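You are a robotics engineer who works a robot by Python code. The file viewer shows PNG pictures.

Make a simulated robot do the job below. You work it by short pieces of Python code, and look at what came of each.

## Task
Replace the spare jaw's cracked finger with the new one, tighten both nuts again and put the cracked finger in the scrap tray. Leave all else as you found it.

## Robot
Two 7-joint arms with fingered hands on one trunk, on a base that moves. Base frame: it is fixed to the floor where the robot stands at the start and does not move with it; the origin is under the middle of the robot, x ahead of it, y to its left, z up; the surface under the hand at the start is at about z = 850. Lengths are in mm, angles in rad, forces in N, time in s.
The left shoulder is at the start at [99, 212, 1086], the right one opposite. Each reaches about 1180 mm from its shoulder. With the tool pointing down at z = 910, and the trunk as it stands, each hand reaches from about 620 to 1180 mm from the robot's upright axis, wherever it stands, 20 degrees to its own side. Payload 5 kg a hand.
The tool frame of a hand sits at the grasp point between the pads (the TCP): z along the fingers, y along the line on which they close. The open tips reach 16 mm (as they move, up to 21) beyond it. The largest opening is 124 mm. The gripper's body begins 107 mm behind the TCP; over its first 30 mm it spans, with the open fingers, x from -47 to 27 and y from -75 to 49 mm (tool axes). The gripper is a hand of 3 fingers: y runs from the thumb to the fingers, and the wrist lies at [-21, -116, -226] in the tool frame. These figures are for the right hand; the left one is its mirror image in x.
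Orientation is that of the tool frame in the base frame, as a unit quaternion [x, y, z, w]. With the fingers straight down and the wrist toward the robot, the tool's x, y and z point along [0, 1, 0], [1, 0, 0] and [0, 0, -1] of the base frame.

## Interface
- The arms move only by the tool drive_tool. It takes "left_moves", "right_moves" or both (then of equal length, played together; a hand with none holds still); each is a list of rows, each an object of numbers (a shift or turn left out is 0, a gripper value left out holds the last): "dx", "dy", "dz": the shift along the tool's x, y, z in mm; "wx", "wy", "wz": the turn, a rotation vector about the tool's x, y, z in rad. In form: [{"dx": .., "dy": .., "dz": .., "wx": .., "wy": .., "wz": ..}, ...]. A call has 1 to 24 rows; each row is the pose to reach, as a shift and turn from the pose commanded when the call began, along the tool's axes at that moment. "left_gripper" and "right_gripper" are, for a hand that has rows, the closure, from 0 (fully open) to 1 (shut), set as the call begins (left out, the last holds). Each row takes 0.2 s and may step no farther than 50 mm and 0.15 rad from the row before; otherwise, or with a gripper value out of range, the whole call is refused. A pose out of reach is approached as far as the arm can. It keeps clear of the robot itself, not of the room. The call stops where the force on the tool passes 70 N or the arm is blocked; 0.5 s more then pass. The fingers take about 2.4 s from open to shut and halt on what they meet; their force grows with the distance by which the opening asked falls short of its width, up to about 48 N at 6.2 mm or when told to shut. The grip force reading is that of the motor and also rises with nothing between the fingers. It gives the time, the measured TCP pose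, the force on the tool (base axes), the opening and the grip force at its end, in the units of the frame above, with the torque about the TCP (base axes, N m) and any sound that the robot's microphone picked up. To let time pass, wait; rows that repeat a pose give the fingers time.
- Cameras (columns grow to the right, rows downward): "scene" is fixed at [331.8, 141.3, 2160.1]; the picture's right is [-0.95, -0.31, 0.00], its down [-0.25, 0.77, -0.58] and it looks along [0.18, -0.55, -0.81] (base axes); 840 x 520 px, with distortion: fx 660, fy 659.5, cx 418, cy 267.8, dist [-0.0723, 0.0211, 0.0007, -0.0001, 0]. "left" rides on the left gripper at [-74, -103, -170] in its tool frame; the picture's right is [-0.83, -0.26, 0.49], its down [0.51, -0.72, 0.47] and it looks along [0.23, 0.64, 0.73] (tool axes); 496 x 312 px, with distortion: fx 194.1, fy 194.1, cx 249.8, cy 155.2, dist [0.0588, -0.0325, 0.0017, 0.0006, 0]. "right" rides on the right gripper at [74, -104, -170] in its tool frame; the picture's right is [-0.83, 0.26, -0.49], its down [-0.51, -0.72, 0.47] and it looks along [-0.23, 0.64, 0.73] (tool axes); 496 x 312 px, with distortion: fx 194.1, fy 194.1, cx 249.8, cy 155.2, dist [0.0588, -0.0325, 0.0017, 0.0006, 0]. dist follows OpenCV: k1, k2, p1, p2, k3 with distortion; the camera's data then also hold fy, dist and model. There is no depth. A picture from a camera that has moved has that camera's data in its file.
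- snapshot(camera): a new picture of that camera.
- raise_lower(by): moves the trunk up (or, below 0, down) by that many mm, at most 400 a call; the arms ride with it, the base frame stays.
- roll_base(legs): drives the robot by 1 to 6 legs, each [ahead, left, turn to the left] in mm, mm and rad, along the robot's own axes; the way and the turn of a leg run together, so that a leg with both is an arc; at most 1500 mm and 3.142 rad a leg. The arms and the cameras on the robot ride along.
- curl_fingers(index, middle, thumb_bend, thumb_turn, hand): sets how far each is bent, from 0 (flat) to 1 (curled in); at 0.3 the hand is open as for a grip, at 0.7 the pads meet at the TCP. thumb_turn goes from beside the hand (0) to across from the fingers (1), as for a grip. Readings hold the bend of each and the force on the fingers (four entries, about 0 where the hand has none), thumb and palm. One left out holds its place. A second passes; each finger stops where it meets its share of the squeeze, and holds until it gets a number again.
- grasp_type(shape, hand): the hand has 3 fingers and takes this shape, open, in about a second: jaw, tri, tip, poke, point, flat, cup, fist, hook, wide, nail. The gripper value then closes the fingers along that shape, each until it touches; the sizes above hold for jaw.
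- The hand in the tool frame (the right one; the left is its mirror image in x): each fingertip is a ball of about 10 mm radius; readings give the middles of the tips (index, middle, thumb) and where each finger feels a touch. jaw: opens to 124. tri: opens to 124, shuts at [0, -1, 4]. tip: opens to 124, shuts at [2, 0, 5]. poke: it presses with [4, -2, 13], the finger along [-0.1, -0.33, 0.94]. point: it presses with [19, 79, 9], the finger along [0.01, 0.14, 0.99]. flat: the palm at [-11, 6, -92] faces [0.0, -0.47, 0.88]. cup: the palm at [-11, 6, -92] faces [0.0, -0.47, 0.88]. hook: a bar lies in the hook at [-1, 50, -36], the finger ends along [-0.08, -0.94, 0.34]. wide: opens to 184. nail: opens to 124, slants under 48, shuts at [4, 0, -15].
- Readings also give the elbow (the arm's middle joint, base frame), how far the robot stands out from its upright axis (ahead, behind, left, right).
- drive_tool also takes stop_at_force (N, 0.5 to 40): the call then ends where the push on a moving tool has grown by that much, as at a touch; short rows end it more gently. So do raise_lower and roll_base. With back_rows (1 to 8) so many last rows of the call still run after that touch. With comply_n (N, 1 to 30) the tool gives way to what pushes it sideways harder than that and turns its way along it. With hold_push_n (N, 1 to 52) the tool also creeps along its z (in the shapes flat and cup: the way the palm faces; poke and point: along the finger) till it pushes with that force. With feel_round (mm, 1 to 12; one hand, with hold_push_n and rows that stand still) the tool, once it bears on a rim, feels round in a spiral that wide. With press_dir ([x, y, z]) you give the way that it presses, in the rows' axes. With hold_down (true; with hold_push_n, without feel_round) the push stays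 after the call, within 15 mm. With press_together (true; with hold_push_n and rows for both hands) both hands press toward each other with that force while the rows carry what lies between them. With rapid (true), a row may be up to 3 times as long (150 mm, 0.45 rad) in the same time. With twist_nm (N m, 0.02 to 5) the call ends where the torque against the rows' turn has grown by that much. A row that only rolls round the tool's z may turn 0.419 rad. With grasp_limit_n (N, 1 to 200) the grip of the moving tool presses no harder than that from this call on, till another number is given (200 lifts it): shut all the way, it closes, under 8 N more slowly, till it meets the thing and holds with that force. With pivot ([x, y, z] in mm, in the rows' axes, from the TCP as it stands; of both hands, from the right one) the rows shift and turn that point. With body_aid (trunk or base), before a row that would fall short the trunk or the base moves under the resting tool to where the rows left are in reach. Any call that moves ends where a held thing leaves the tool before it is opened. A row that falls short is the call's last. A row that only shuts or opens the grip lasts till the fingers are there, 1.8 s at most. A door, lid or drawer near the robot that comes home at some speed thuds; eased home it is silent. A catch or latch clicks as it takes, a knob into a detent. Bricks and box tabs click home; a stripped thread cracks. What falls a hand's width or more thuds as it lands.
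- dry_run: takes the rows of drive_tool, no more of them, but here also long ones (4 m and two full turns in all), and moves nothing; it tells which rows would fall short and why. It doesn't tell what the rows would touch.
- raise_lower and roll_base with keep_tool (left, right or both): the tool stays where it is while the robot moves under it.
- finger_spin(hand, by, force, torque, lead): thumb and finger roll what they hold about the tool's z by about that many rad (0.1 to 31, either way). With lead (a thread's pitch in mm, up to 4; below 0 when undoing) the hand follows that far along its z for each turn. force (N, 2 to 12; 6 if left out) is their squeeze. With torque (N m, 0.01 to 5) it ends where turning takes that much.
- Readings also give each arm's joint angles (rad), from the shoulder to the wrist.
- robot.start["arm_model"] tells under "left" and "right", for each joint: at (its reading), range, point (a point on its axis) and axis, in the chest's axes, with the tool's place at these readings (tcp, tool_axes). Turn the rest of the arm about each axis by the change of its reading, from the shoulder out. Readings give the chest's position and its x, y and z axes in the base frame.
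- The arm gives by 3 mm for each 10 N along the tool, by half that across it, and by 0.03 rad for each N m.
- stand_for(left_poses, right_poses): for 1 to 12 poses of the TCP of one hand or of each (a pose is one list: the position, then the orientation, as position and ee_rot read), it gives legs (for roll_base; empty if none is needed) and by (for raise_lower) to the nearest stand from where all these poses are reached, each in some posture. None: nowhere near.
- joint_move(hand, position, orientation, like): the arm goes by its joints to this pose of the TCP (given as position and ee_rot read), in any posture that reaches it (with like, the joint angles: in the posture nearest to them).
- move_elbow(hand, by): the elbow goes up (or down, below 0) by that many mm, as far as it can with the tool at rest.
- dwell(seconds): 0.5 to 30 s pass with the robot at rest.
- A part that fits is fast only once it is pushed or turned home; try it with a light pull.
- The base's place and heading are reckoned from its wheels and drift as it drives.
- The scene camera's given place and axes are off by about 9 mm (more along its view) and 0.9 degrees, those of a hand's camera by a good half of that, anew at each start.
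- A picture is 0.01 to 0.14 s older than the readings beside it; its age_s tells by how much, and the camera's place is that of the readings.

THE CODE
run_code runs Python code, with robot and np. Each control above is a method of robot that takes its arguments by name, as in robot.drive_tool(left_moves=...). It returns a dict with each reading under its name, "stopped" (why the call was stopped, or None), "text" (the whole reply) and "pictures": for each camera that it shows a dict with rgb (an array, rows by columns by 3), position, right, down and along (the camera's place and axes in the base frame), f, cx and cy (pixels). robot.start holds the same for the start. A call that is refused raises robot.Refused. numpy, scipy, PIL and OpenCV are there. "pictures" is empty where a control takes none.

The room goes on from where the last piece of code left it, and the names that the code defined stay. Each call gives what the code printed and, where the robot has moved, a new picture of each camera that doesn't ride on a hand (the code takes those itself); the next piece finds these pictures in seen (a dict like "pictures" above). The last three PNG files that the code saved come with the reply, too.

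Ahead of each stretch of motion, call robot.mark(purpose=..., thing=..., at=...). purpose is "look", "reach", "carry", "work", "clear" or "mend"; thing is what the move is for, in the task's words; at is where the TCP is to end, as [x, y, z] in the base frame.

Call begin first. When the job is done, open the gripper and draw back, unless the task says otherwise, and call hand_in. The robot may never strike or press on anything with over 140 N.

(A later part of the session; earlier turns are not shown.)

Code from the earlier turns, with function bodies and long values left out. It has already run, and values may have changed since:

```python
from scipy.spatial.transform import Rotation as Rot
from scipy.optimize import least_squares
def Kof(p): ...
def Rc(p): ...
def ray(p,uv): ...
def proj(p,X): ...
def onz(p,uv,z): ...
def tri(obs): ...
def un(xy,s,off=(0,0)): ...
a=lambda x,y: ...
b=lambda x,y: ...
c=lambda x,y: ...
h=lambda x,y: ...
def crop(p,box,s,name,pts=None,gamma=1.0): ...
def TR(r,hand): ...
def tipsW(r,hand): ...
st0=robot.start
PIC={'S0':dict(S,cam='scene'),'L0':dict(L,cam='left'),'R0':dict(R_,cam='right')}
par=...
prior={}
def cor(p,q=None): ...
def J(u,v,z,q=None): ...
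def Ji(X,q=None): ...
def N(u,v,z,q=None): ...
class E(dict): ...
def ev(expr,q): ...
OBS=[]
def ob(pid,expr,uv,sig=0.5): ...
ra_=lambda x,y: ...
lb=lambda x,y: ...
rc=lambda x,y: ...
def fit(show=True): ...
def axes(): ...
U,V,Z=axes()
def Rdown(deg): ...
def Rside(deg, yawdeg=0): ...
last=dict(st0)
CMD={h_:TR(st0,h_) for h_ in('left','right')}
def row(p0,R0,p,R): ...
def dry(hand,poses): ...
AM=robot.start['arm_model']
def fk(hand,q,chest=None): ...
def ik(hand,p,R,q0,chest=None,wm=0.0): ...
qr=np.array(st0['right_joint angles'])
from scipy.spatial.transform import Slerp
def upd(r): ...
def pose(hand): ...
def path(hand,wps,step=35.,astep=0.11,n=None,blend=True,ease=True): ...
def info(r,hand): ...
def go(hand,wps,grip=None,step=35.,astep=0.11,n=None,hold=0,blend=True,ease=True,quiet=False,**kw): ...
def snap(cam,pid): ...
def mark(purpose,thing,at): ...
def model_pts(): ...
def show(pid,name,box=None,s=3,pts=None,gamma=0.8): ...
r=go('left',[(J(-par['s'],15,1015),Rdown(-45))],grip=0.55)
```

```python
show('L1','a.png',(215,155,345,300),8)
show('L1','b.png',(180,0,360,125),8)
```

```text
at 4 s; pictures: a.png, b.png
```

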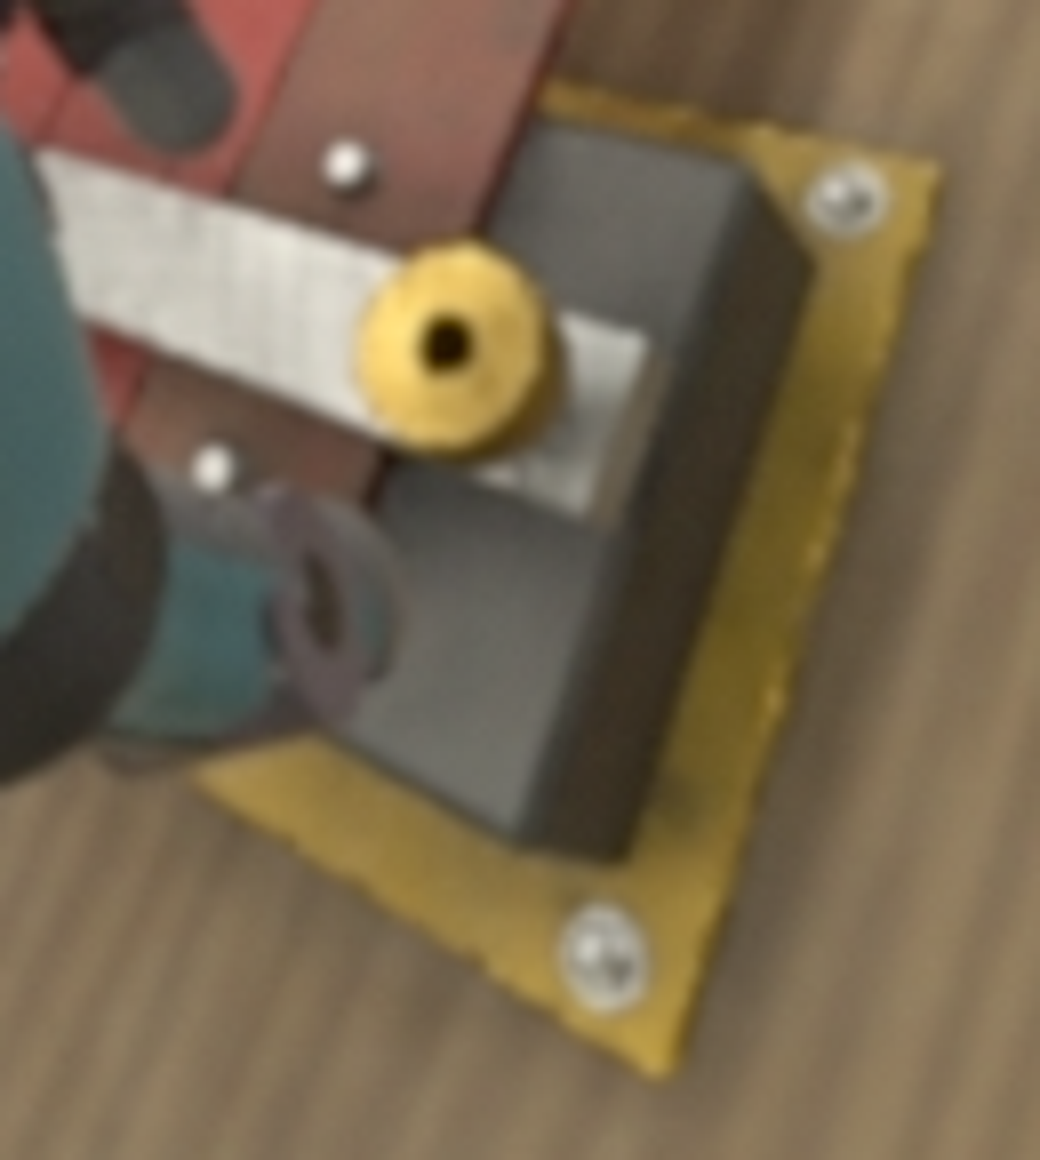

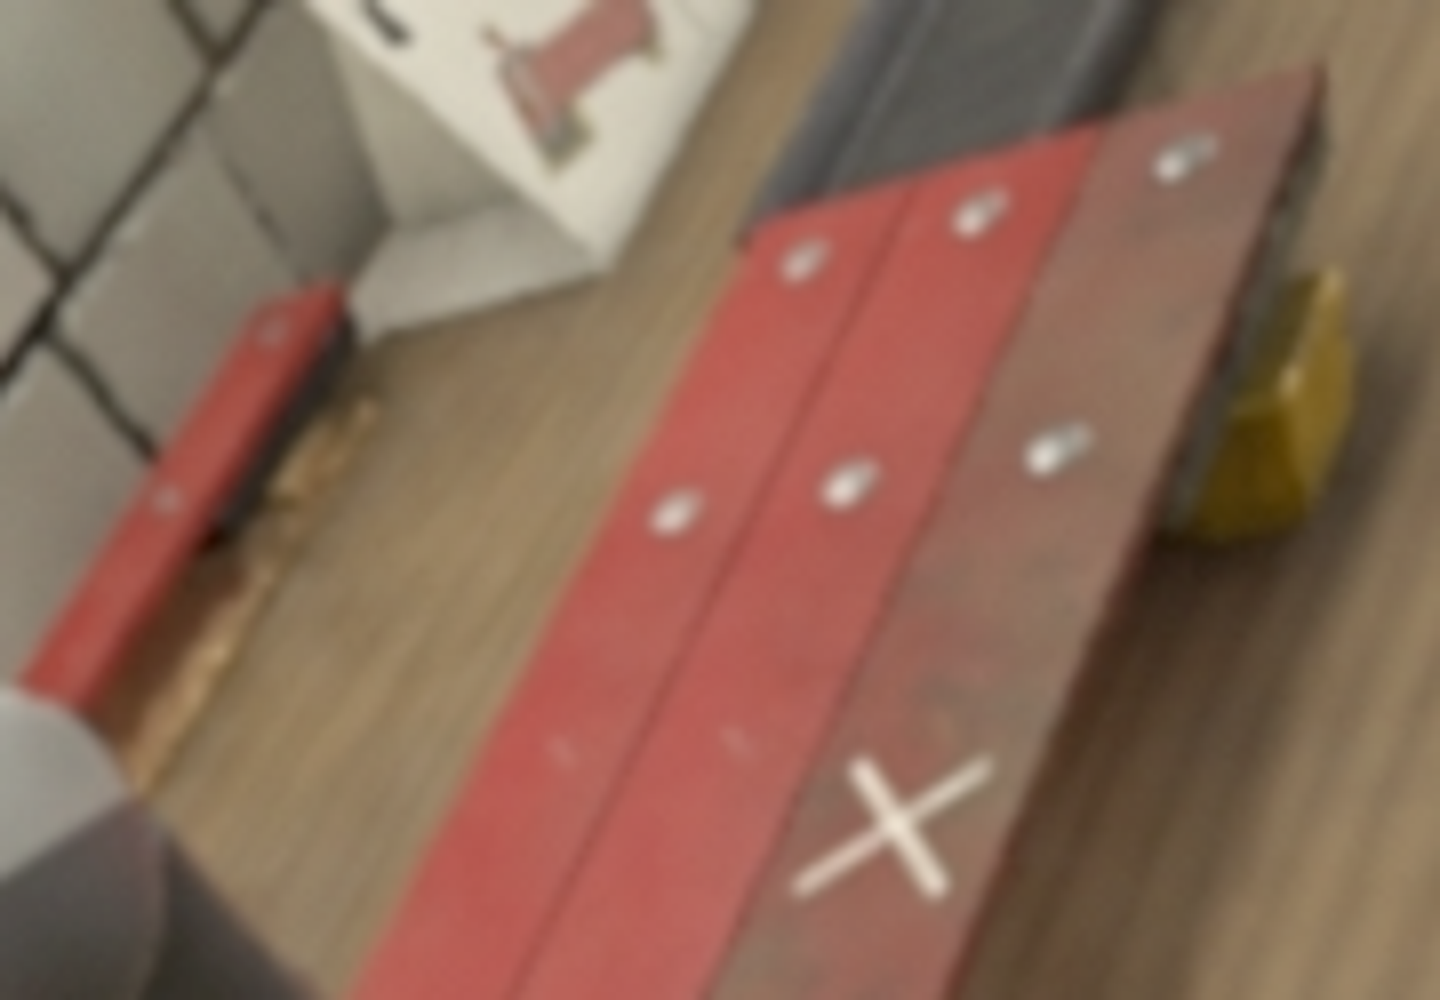

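```python
k1=lambda x,y:un((x,y),8,(215,155)); k2=lambda x,y:un((x,y),8,(180,0))
par.update(xu=-58,xv=-190)
for e,uv,sg in [('J(-s,0,znut)',k1(448,345),.3),('J(-w,-d,zpin)',k1(346,164),.4),('J(-w,d,zpin)',k1(213,467),.4),('J(-su,-sv2,zs)',k1(848,200),.4),('J(-su,sv,zs)',k1(604,957),.4),
 ('J(-barL,-barW,zbar)',k1(647,334),.5),('J(-barL,barW,zbar)',k1(585,514),.5),('J(-bu,bv,zb)',k1(522,845),.8),('J(-bu,-bv2,zb)',k1(745,162),.8),('J(-bu,bv,zpl)',k1(628,864),.8),
 ('J(-w,ra,zr)',k2(1057,448),.4),('J(0,ra,zr)',k2(850,483),.4),('J(w,ra,zr)',k2(677,510),.4),('J(-w,rb,zr)',k2(1184,158),.4),('J(0,rb,zr)',k2(980,212),.4),('J(w,rb,zr)',k2(805,260),.4),
 ('J(xu,xv,zf)',k2(897,826),.3),('J(-w-hw,v1,zf)',k2(1322,60),.6),('J(-w/2,v1,zf)',k2(1112,119),.5),('J(w/2,v1,zf)',k2(917,177),.5),('J(w+hw,v1,zf)',k2(757,222),.6),
 ('N(0,ra,nz+zr-zf)',k2(167,498),.4),('N(0,rb,nz+zr-zf)',k2(272,331),.5),('N(-hw,v1,nz)',k2(342,278),.7),('N(hw,v1,nz)',k2(262,300),.7)]:
    ob('L1',e,uv,sg)
ob('S0','J(xu,xv,zf)',a(1224,294),.3);ob('R0','J(xu,xv,zf)',ra_(1120,782),.3)
ob('L1','A(%f,%f,%f)'%tuple(tipsW(last,'left')[0]),k1(180,97),1.0)
fit(); U,V,Z=axes()
pc=cor(PIC['L1'])
for uv in[k1(357,350),k1(545,345),k1(460,240),k1(440,450)]: print(Ji(onz(pc,uv,par['znut'])))
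for uv in[k1(420,345),k1(476,345)]: print('hole',Ji(onz(pc,uv,par['znut'])))
print(Ji(pose('left')[0]))
t_=np.linspace(0,2*np.pi,25)
def ring(u,v,z,r): return np.array([J(u+r*np.cos(t),v+r*np.sin(t),z) for t in t_])
show('R0','a.png',(15,0,115,50),14,np.r_[ring(-par['s'],0,par['znut'],16),ring(-par['s'],0,par['znut']-14,16)],gamma=.6)
```

```text
ox=741.2(1.2)  oy=-293.1(1.0)  yaw=-0.4261(0.0034)  zf=923.6(2.3)  zb=914.5(2.4)  zbar=937.2(2.3)  znut=958.7(2.2)  zpin=928.5(2.3)  zpl=865.6(2.7)  s=111.1(0.6)  w=58.4(0.4)  d=32.3(0.2)  v0=65.2(0.5)  v1=-436.1(2.4)  ra=-303.1(1.6)  rb=-410.0(2.2)  zr=924.0(2.3)  bu=131.7(0.8)  bv=64.6(0.6)  barL=133.1(0.8)  barW=15.3(0.3)  pu=148.0(1.0)  pv=90.8(0.9)  su=133.6(0.7)  sv=79.2(0.6)  zs=865.4(2.6)  nx=1061.3(3.3)  ny=-534.0(2.7)  nyaw=-0.4291(0.0042)  nz=905.0(2.7)  hw=28.7(0.4)  zt=850.0(4.0)  scene0=0.2737(3.9)  scene1=-0.1088(3.8)  scene2=-4.375(5.1)  scene3=-0.00977(0.0026)  scene4=0.009376(0.0031)  scene5=-0.01589(0.0029)  left0=2.551(0.97)  left1=2.797(0.9)  left2=2.107(1.2)  left3=0.004886(0.0023)  left4=-0.002371(0.0027)  left5=0.007419(0.0028)  right0=-2.535(2.1)  right1=0.6949(2.1)  right2=-0.9948(1.7)  right3=0.007603(0.0029)  right4=0.004793(0.0026)  right5=-0.001063(0.0027)  bv2=56.7(0.6)  sv2=70.9(0.5)  pv2=82.6(1.0)  dv=7.436e-18(1e+03)  xu=-59.2(0.5)  xv=-184.5(1.0)
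rms 0.4692242817725366
[-95.9    6.11 958.67]
[-127.14   -4.57  958.67]
[-106.26  -16.72  958.67]
[-116.78   16.16  958.67]
hole [-106.61    1.88  958.67]
hole [-116.04   -1.08  958.67]
[-110.9    14.01 1016.9 ]
at 4 s; pictures: a.png
```

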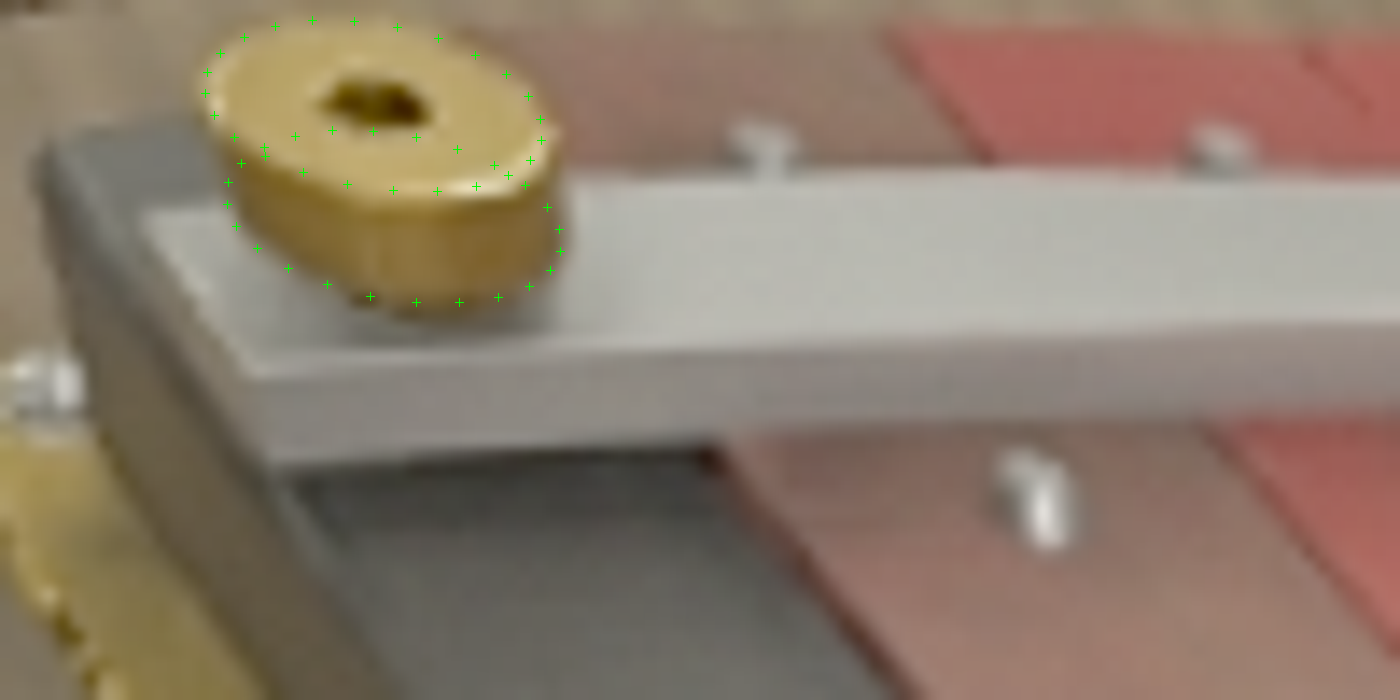

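```python
Rn=Rdown(-45)
tgt=J(-par['s'],0,958.5)+Rn[:,1]*0.7
r=go('left',[(tgt+Z*22,Rn),(tgt,Rn)],step=20)
snap('left','L2'); snap('right','R2')
show('L2','a.png',(190,110,360,280),7,pts=np.r_[model_pts()[1],tipsW(last,'left')]); show('R2','b.png',(0,0,130,80),10,pts=tipsW(last,'left'))
```

```text
left t 5.4 stop: None J [-109.7    -0.72  956.9 ] z_J [0.0, 0.0, -1.0] y_J [0.711, -0.704, 0.0]
   F [ 0.45 -0.02 -0.5 ] T [ 0.03 -0.02  0.02] w 53.8 g 0.3 bend [0.52, 0.93, 0.54, 1.0] ff [0.1, 0.1, 0.0, 0.0, 0.1, 0.0]
   tips [[0.0, 37.5, 5.0], [13.4, -4.4, -56.7], [-0.3, -39.3, 4.4]] q [2.042, 0.209, -1.189, 1.792, 1.285, -1.33, 0.318] chest [82.9, 0.6, 1099.7]
   >> left joints allow a turn about the tool's z of: [2.967, -3.142]
at 5 s; pictures: scene, a.png, b.png
```

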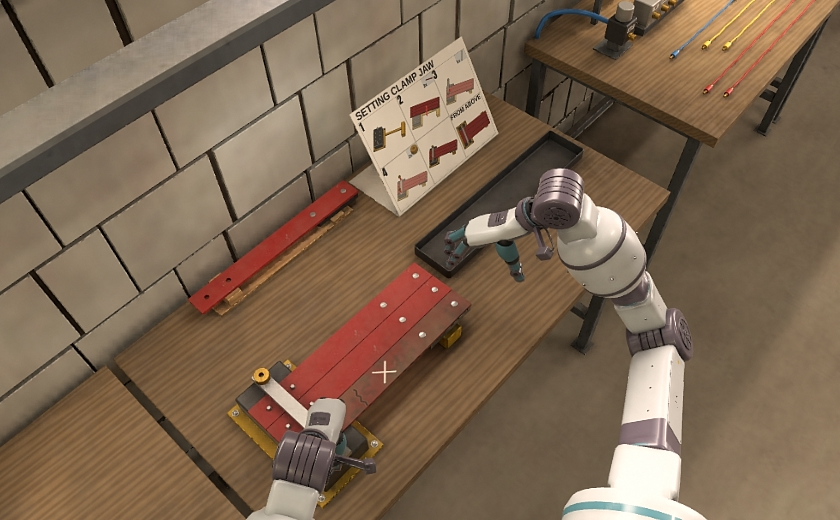

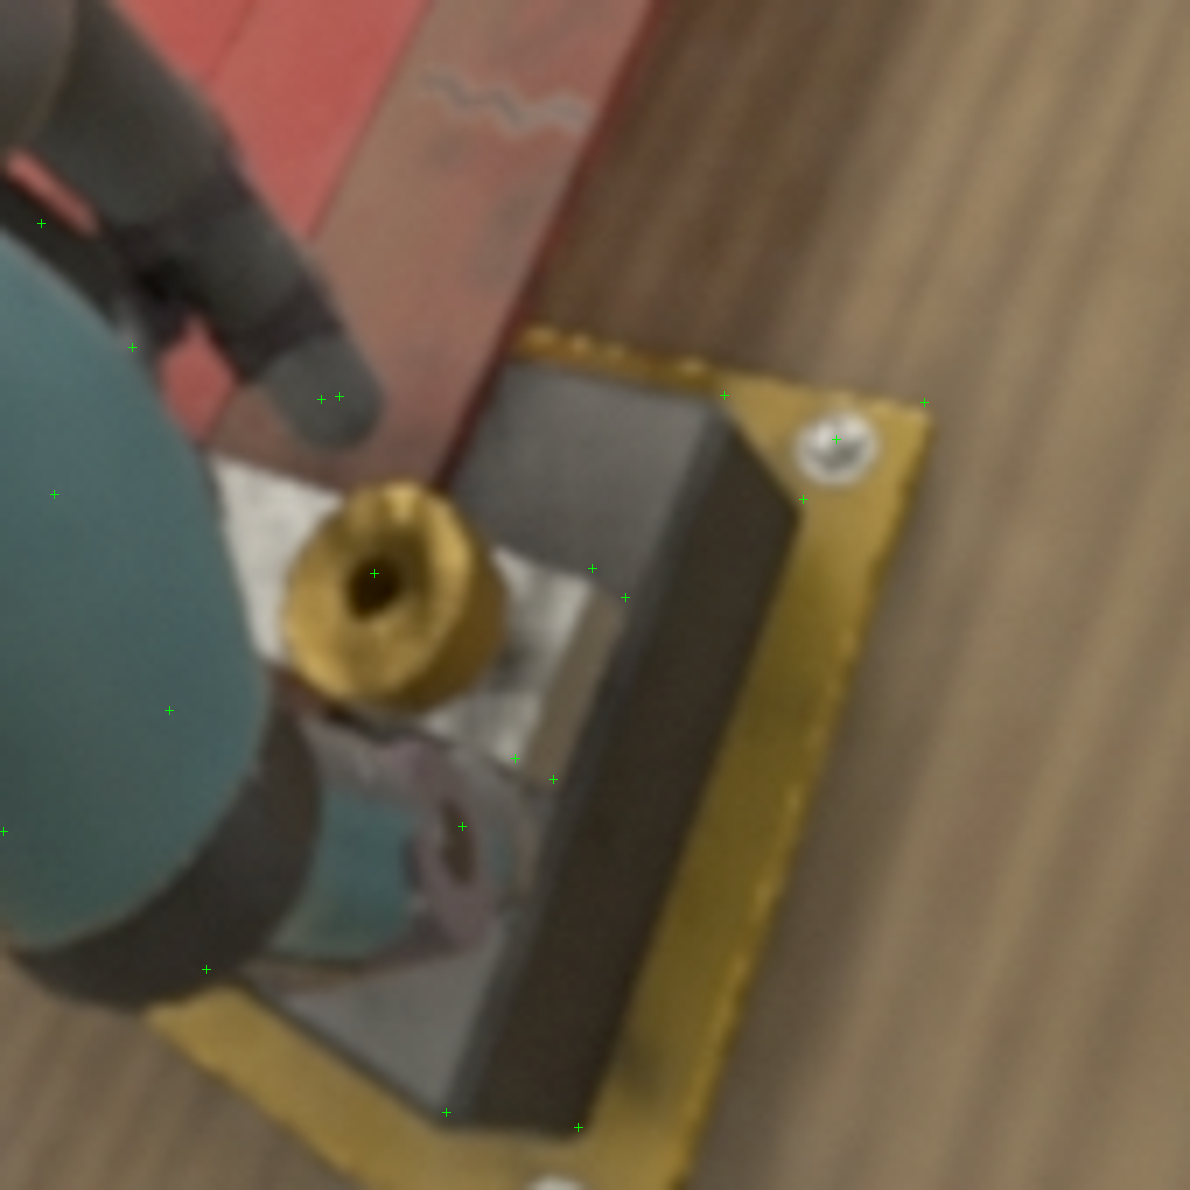

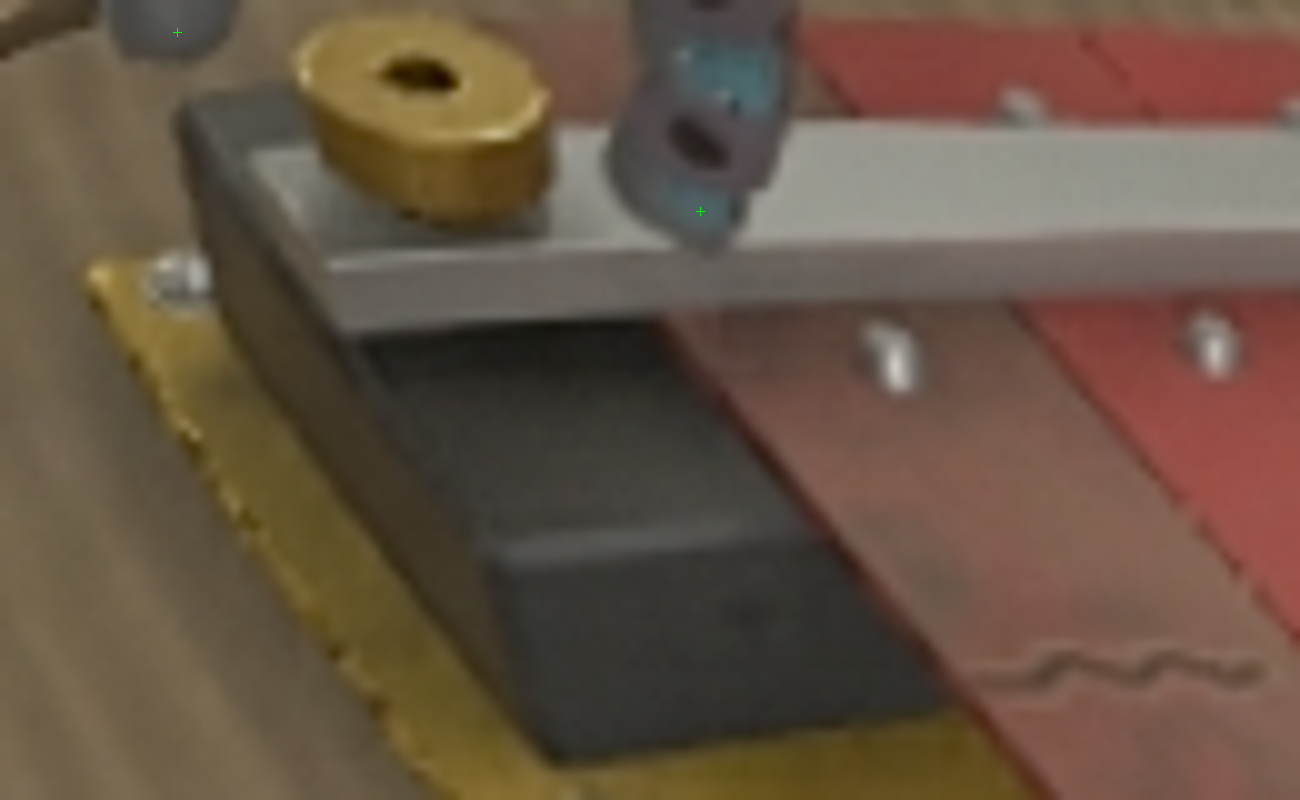

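```python
def cor(p,q=None):
    q=q or par; cam=p['cam']; R=Rc(p); d=np.array([q[f'{cam}{i}'] for i in range(6)])
    R2=Rot.from_rotvec(d[3:]).as_matrix()@R; pos=np.array(p['position'])+R.T@d[:3]
    k=p.get('nz')
    if k and k+'_0' in q:
        e=np.array([q[f'{k}_{i}'] for i in range(6)]); Re=Rot.from_rotvec(e[3:]/1000).as_matrix(); t=p['tcp']
        pos=t+Re@(pos-t)+e[:3]; R2=R2@Re.T
    return dict(p,position=pos,right=R2[0],down=R2[1],along=R2[2])
def addnoise(pid,st=None,key=None):
    p=PIC[pid]; st=st or p['st']; key=key or pid; p['nz']=key; p['tcp']=np.array(st[p['cam']+'_position'],float)
    for i in range(6):
        par.setdefault(f'{key}_{i}',0.); prior[f'{key}_{i}']=(0,0.8 if i<3 else 2.)
addnoise('L0',st0);addnoise('R0',st0);addnoise('L1');addnoise('L2');addnoise('R2',key='R0')
k1=lambda x,y:un((x,y),7,(190,110))
for e,uv,sg in [('J(-s,0,znut)',k1(375,585),.3),('J(-su,-sv2,zs)',k1(836,448),.4),('J(-barL,-barW,zbar)',k1(593,578),.5),('J(-barL,barW,zbar)',k1(516,768),.6),('J(-barL,barW,zf)',k1(550,790),.6),('J(-barL,-barW,zf)',k1(622,603),.6),
 ('J(-bu,bv,zb)',k1(447,1122),.8),('J(-bu,-bv2,zb)',k1(722,404),.8),('J(-bu,bv,zpl)',k1(578,1137),.8),('J(-bu,-bv2,zpl)',k1(803,512),.8)]: ob('L2',e,uv,sg)
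OBS[:]=[o for o in OBS if not(o[0]=='L1' and o[1].startswith('A('))]
def blob(pid,X,rad=4,dark=False,chan=2):
    p=PIC[pid]; uv=proj(cor(p),X)[0]; g=p['rgb'][:,:,chan].astype(float)
    if dark: g=-g
    c0=uv.copy()
    for it in range(4):
        yy,xx=np.mgrid[0:g.shape[0],0:g.shape[1]]; d=np.hypot(xx-c0[0],yy-c0[1]); bg=np.median(g[(d>rad)&(d<rad+2)]); m=d<=rad
        w=np.clip(g[m]-bg,0,None); w=np.clip(w,0,0.6*w.max()); w=np.clip(w-0.25*w.max(),0,None); c0=np.array([(xx[m]*w).sum(),(yy[m]*w).sum()])/w.sum()
    return c0,c0-uv
for e in['J(-w,ra,zr)','J(0,ra,zr)','J(w,ra,zr)','J(xu,xv,zf)']:
    c0,d=blob('L2',ev(e,par),5); print(e,c0,d); ob('L2',e,c0,.6)
oldfit=fit
fit(False); U,V,Z=axes()
print({k:round(par[k],3) for k in['ox','oy','yaw','zf','zb','zbar','znut','s','nz']},[round(par[f'L2_{i}'],2) for i in range(6)])
p,R=pose('left'); pt=p+np.array([par[f'L2_{i}'] for i in range(3)])
print('nut in tool',R.T@(J(-par['s'],0,par['znut'])-pt))
```

```text
J(-w,ra,zr) [302.14  33.6 ] [-0.87  1.08]
J(0,ra,zr) [274.08  40.05] [-0.78  0.67]
J(w,ra,zr) [251.25  45.34] [-0.42  0.38]
J(xu,xv,zf) [277.81  85.08] [-0.47  0.41]
{'ox': np.float64(741.387), 'oy': np.float64(-293.671), 'yaw': np.float64(-0.427), 'zf': np.float64(925.472), 'zb': np.float64(915.909), 'zbar': np.float64(938.478), 'znut': np.float64(960.016), 's': np.float64(111.013), 'nz': np.float64(906.52)} [np.float64(-0.08), np.float64(-0.72), np.float64(0.22), np.float64(0.26), np.float64(0.28), np.float64(-0.68)]
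nut in tool [ 0.01 -1.57 -2.89]
at 5 s; pictures: none, as the robot has not moved
```

```python
mark('work','near nut',J(-par['s'],0,958.5))
r=upd(robot.drive_tool(left_moves=[dict(dy=-0.6,dz=-1.5)]*4,left_gripper=1.0)); info(r,'left')
```

```text
left t 6.7 stop: None J [-112.83    0.21  958.8 ] z_J [0.0, 0.0, -1.0] y_J [0.712, -0.703, 0.0]
   F [-0.85 -0.06  0.  ] T [ 0.02  0.03 -0.02] w 30.0 g 15.7 bend [0.59, 0.93, 0.61, 1.0] ff [0.5, 0.0, 0.0, 0.0, 1.1, 0.1]
   tips [[-0.5, 26.1, 4.9], [13.4, -4.4, -56.7], [0.3, -26.3, 3.6]] q [2.044, 0.211, -1.185, 1.794, 1.288, -1.333, 0.318] chest [83.0, 0.4, 1099.6]
   >> left_mean force: [0.03, -0.32, -0.09]
   >> left_touch: [[0.9, 17.4, 6.6], -, [0.7, -16.4, 6.0]]
   >> right_mean force: [-0.01, -0.08, 0.06]
   >> left joints allow a turn about the tool's z of: [2.967, -3.142]
at 7 s; pictures: scene
```

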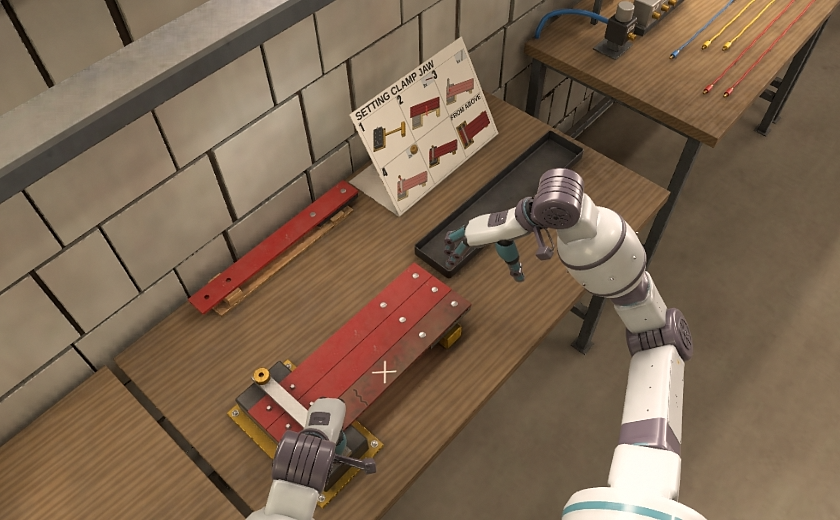

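```python
r=upd(robot.drive_tool(left_moves=[dict(wz=w) for w in(0,-0.02,-0.05,-0.08,-0.10)],twist_nm=1.5)); info(r,'left')
```

```text
left t 8.1 stop: None J [-109.34   -0.94  963.9 ] z_J [0.003, -0.01, -1.0] y_J [0.773, -0.634, 0.009]
   F [ 4.48 -4.77  8.8 ] T [-0.27 -0.1  -0.06] w 17.4 g 47.9 bend [0.68, 1.0, 0.64, 1.0] ff [48.2, 0.0, 0.1, 0.0, 39.3, 0.1]
   tips [[-3.3, 13.1, 3.7], [13.0, -3.9, -70.6], [-0.5, -12.8, 0.7]] q [2.051, 0.209, -1.189, 1.813, 1.236, -1.347, 0.429] chest [81.8, -0.0, 1098.3]
   >> left_touch: [[0.3, 14.4, 12.0], -, [-0.1, -15.8, 11.9]]
   >> left joints allow a turn about the tool's z of: [3.142, -2.967]
at 8 s; pictures: scene
```

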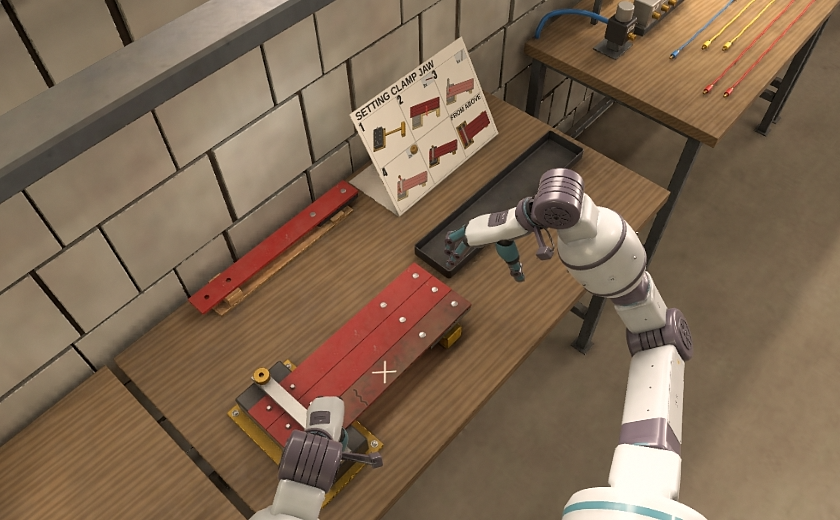

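```python
snap('left','L3'); snap('right','R3')
show('L3','a.png',(190,110,360,280),7,pts=tipsW(last,'left')); show('R3','b.png',(0,0,130,80),10,pts=tipsW(last,'left'),gamma=.6)
```

```text
at 8 s; pictures: a.png, b.png
```

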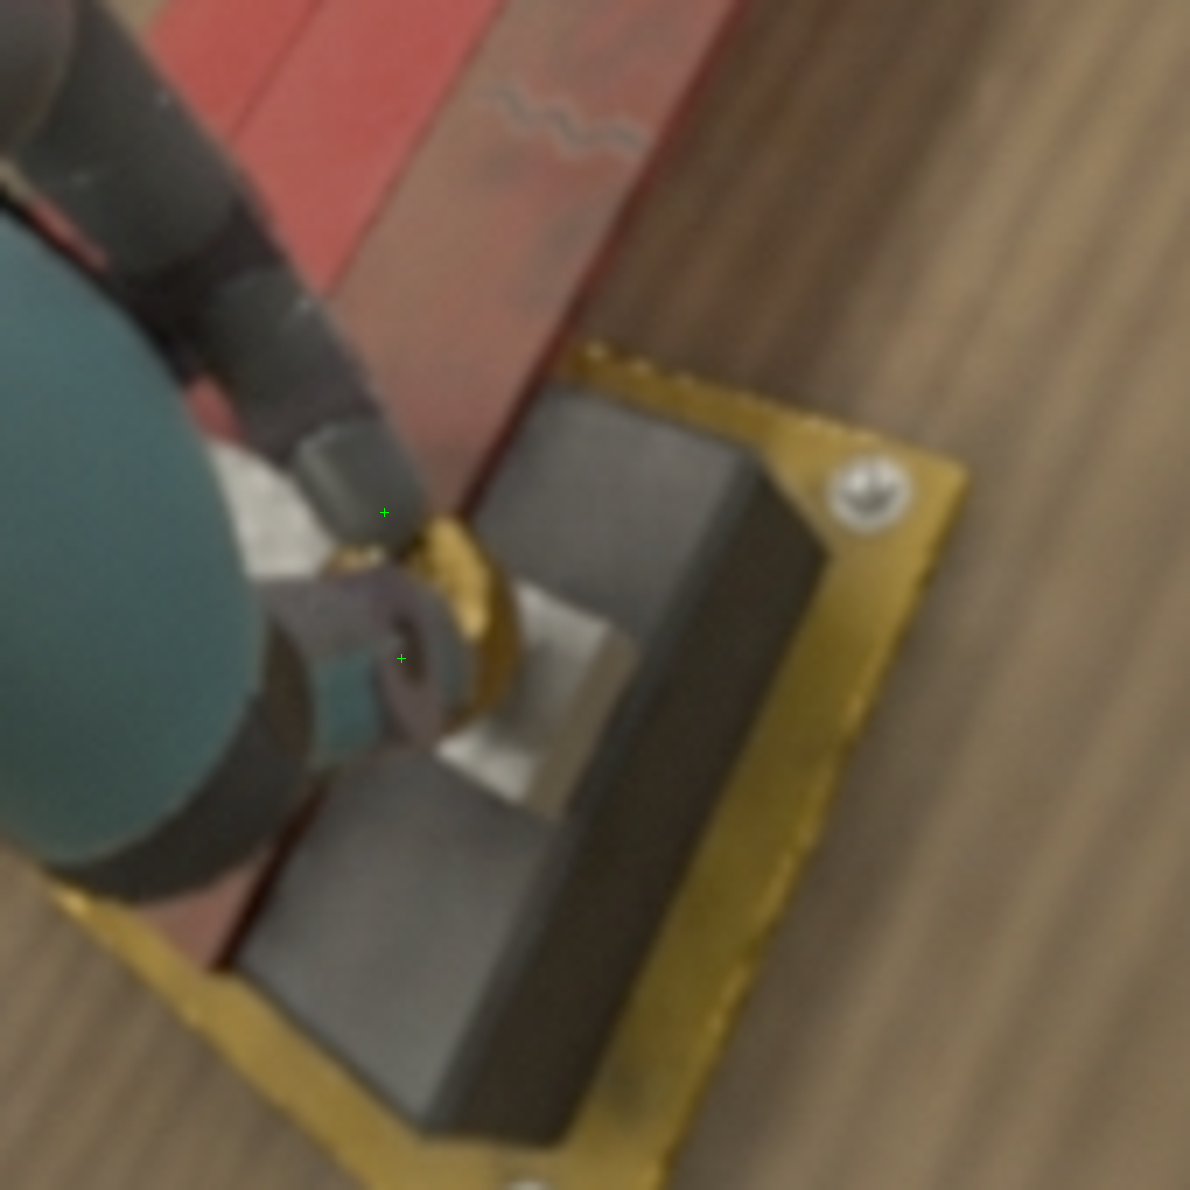

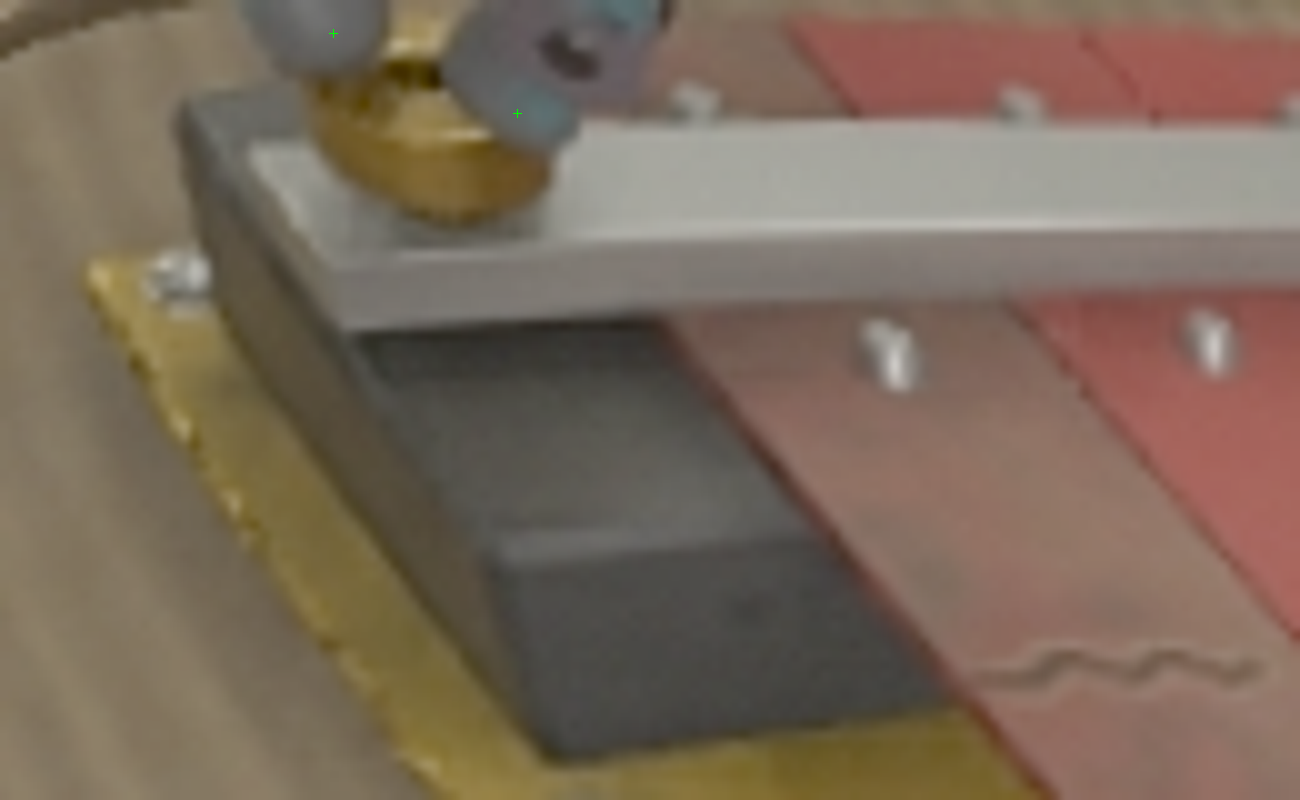

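```python
prior['znut']=(952.3,0.8)
addnoise('L3')
k1=lambda x,y:un((x,y),7,(190,110))
for e,uv,sg in [('J(-su,-sv2,zs)',k1(870,494),.4),('J(-barL,-barW,zbar)',k1(611,626),.5),('J(-barL,barW,zbar)',k1(520,802),.6),('J(-barL,barW,zf)',k1(553,826),.6),('J(-barL,-barW,zf)',k1(640,652),.6),
 ('J(-bu,bv,zb)',k1(428,1135),.8),('J(-bu,-bv2,zb)',k1(755,452),.8),('J(-bu,bv,zpl)',k1(560,1148),.8),('J(-bu,-bv2,zpl)',k1(830,555),.8),('J(-w-hw,v0,zf)',k1(215,965),.8)]: ob('L3',e,uv,sg)
for e in['J(-w,ra,zr)','J(0,ra,zr)','J(w,ra,zr)','J(xu,xv,zf)']:
    c0,d=blob('L3',ev(e,par),5); print(e,c0,d); ob('L3',e,c0,.6)
fit(); U,V,Z=axes()
show('R3','b.png',(0,0,130,80),10,pts=tipsW(last,'left'),gamma=.6)
show('R2','a.png',(0,0,130,80),10,pts=np.r_[tipsW(PIC['R2']['st'],'left'),[J(-par['pu'],-par['pv2'],850),J(-par['pu'],par['pv'],850)]],gamma=.6)
show('L3','c.png',(190,110,360,280),7,pts=tipsW(last,'left'))
for k in['L2','L3']:
    s_=PIC[k]['st']; print(Ji(fk('left',s_['left_joint angles'],(np.array(s_['chest position']),np.array(s_['chest axes']).T))[0]),Ji(np.array(s_['left_position'])))
```

```text
J(-w,ra,zr) [319.29  34.63] [-0.55  0.78]
J(0,ra,zr) [290.35  39.23] [-0.08  0.35]
J(w,ra,zr) [266.25  43.35] [-0.24  0.43]
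J(xu,xv,zf) [289.78  87.66] [-0.03  0.33]
ox=743.5(1.4)  oy=-294.6(1.3)  yaw=-0.4274(0.0038)  zf=918.1(1.0)  zb=908.4(1.1)  zbar=931.1(1.1)  znut=952.8(0.8)  zpin=922.6(1.0)  zpl=858.8(1.3)  s=111.9(0.6)  w=58.7(0.3)  d=32.5(0.2)  v0=65.7(0.4)  v1=-439.1(2.0)  ra=-305.2(1.4)  rb=-412.8(1.9)  zr=918.6(1.0)  bu=132.7(0.7)  bv=65.4(0.5)  barL=134.1(0.7)  barW=15.4(0.2)  pu=149.1(0.9)  pv=91.8(0.8)  su=134.8(0.6)  sv=80.0(0.5)  zs=858.7(1.2)  nx=1066.1(3.0)  ny=-537.6(2.8)  nyaw=-0.43(0.0046)  nz=898.6(1.5)  hw=28.9(0.4)  zt=850.0(4.0)  scene0=0.4198(4.1)  scene1=-1.588(3.9)  scene2=-8.461(5.2)  scene3=-0.008948(0.0026)  scene4=0.0092(0.0033)  scene5=-0.01636(0.0033)  left0=3.594(1.2)  left1=2.429(1.2)  left2=4.975(1.1)  left3=0.006332(0.0026)  left4=-0.003545(0.003)  left5=0.004457(0.0033)  right0=-1.943(2.2)  right1=3.487(1.9)  right2=1.339(1.9)  right3=0.00927(0.0035)  right4=0.003501(0.0031)  right5=-0.0007235(0.0034)  bv2=56.9(0.5)  sv2=71.5(0.4)  pv2=83.2(0.9)  dv=3.188e-16(1e+03)  xu=-59.7(0.5)  xv=-186.1(0.9)  L0_0=0.07338(0.77)  L0_1=0.05533(0.77)  L0_2=-0.2248(0.66)  L0_3=0.1968(1.8)  L0_4=-0.1494(1.7)  L0_5=-0.8199(1.5)  R0_0=-0.1301(0.79)  R0_1=-0.02099(0.79)  R0_2=-0.2362(0.8)  R0_3=-0.01191(1.9)  R0_4=0.3657(2)  R0_5=-0.1503(1.9)  L1_0=0.1221(0.54)  L1_1=1.324(0.62)  L1_2=-0.1453(0.59)  L1_3=-0.811(1.5)  L1_4=0.2645(1.8)  L1_5=2.414(1.5)  L2_0=-0.1754(0.53)  L2_1=-0.1028(0.59)  L2_2=-0.2419(0.61)  L2_3=0.1141(1.7)  L2_4=0.177(1.9)  L2_5=-0.3637(1.6)  L3_0=0.02959(0.51)  L3_1=-1.059(0.58)  L3_2=0.2373(0.62)  L3_3=0.9511(1.7)  L3_4=0.03345(1.9)  L3_5=-0.5167(1.6)
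rms 0.44045471518198154
[-112.85    0.29  957.77] [-112.46   -0.46  956.9 ]
[-113.27   -1.28  963.12] [-111.67   -0.98  963.9 ]
at 8 s; pictures: b.png, a.png, c.png
```

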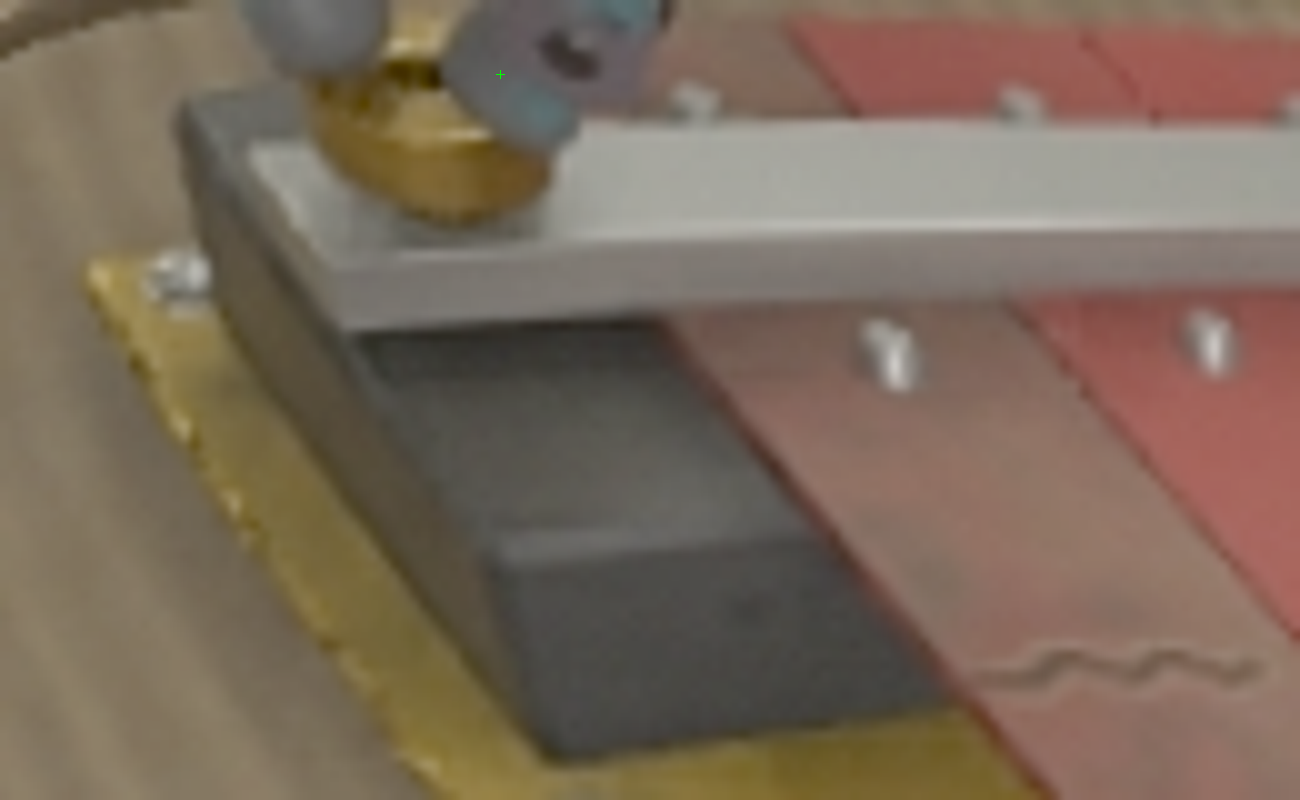

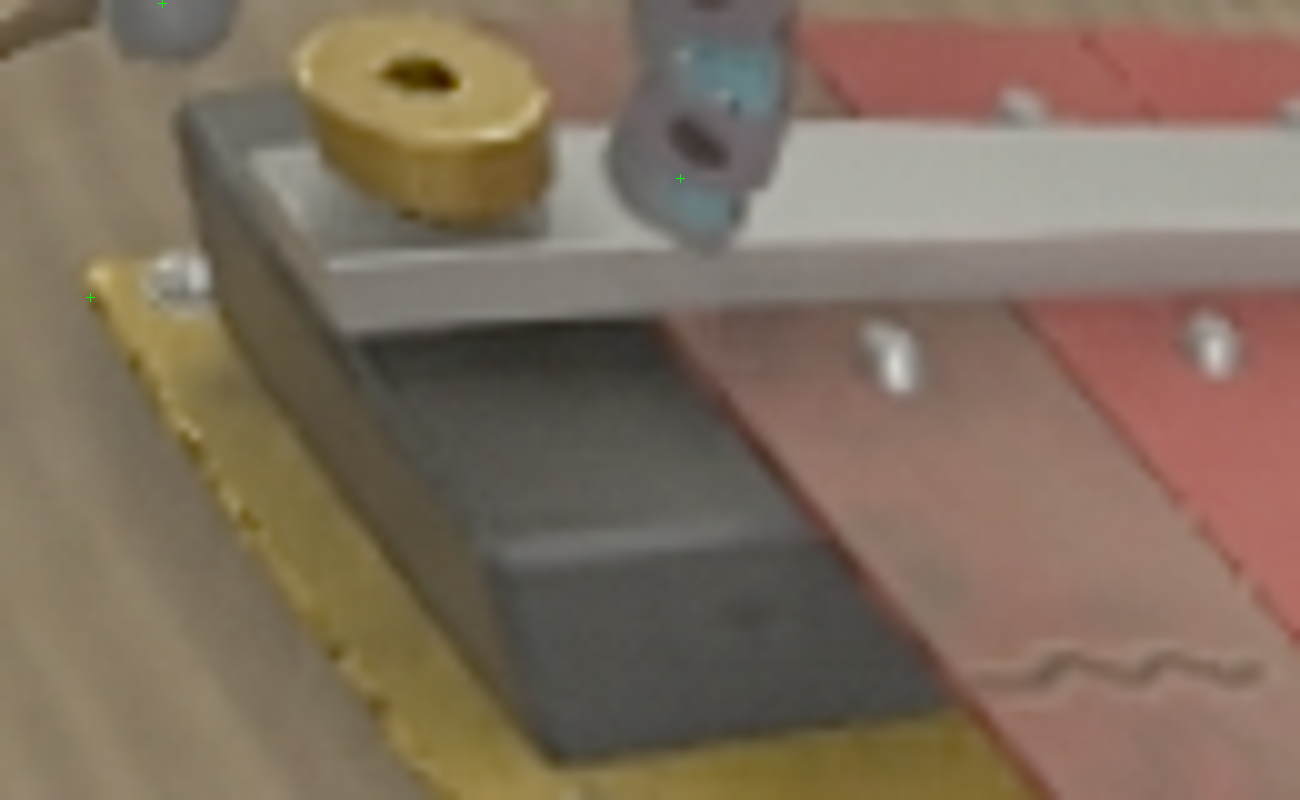

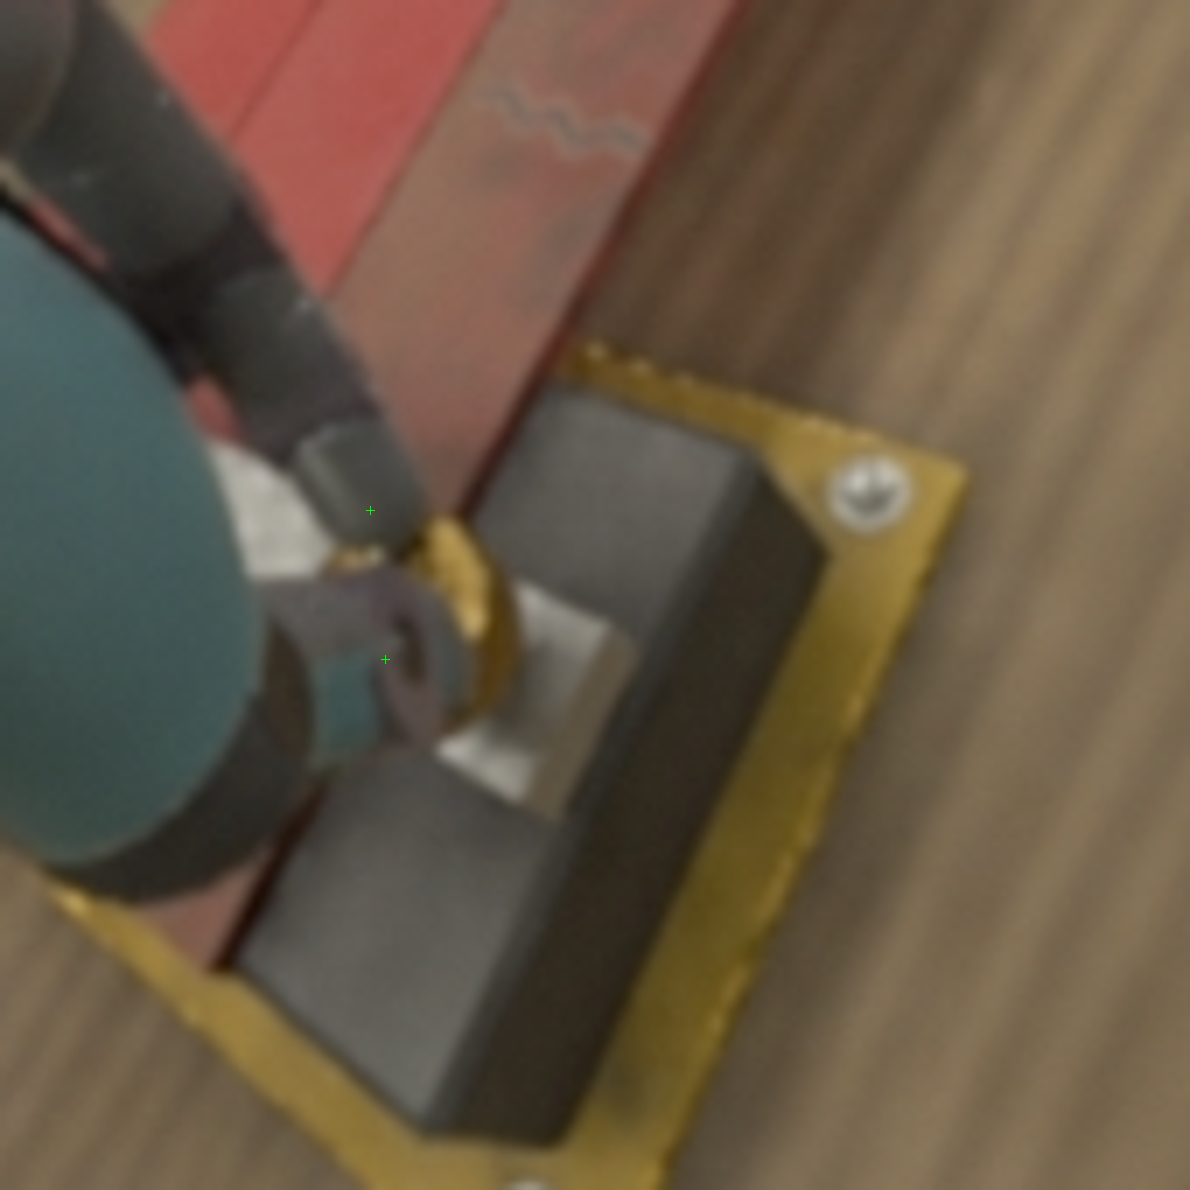

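```python
mark('mend','near nut',J(-par['s'],0,949))
r=upd(robot.drive_tool(left_moves=[dict(dz=-1)]*3+[dict(dz=0),dict(dz=4,dy=0.4),dict(dz=8,dy=0.8),dict(dz=10,dy=0.8,dx=0.3)],left_gripper=0.62)); info(r,'left')
```

```text
left t 11.2 stop: None J [-112.89    0.    949.1 ] z_J [0.0, 0.0, -1.0] y_J [0.777, -0.63, 0.0]
   F [ 0.19  0.31 -0.2 ] T [-0.04  0.04  0.  ] w 49.0 g 0.0 bend [0.54, 0.93, 0.54, 1.0] ff [0.0, 0.1, 0.0, 0.1, 0.1, 0.0]
   tips [[-0.1, 34.0, 5.0], [13.1, -5.0, -55.7], [-0.7, -34.7, 3.0]] q [2.035, 0.211, -1.201, 1.819, 1.215, -1.344, 0.433] chest [82.2, 0.5, 1098.2]
   >> left joints allow a turn about the tool's z of: [3.142, -2.967]
at 11 s; pictures: scene
```

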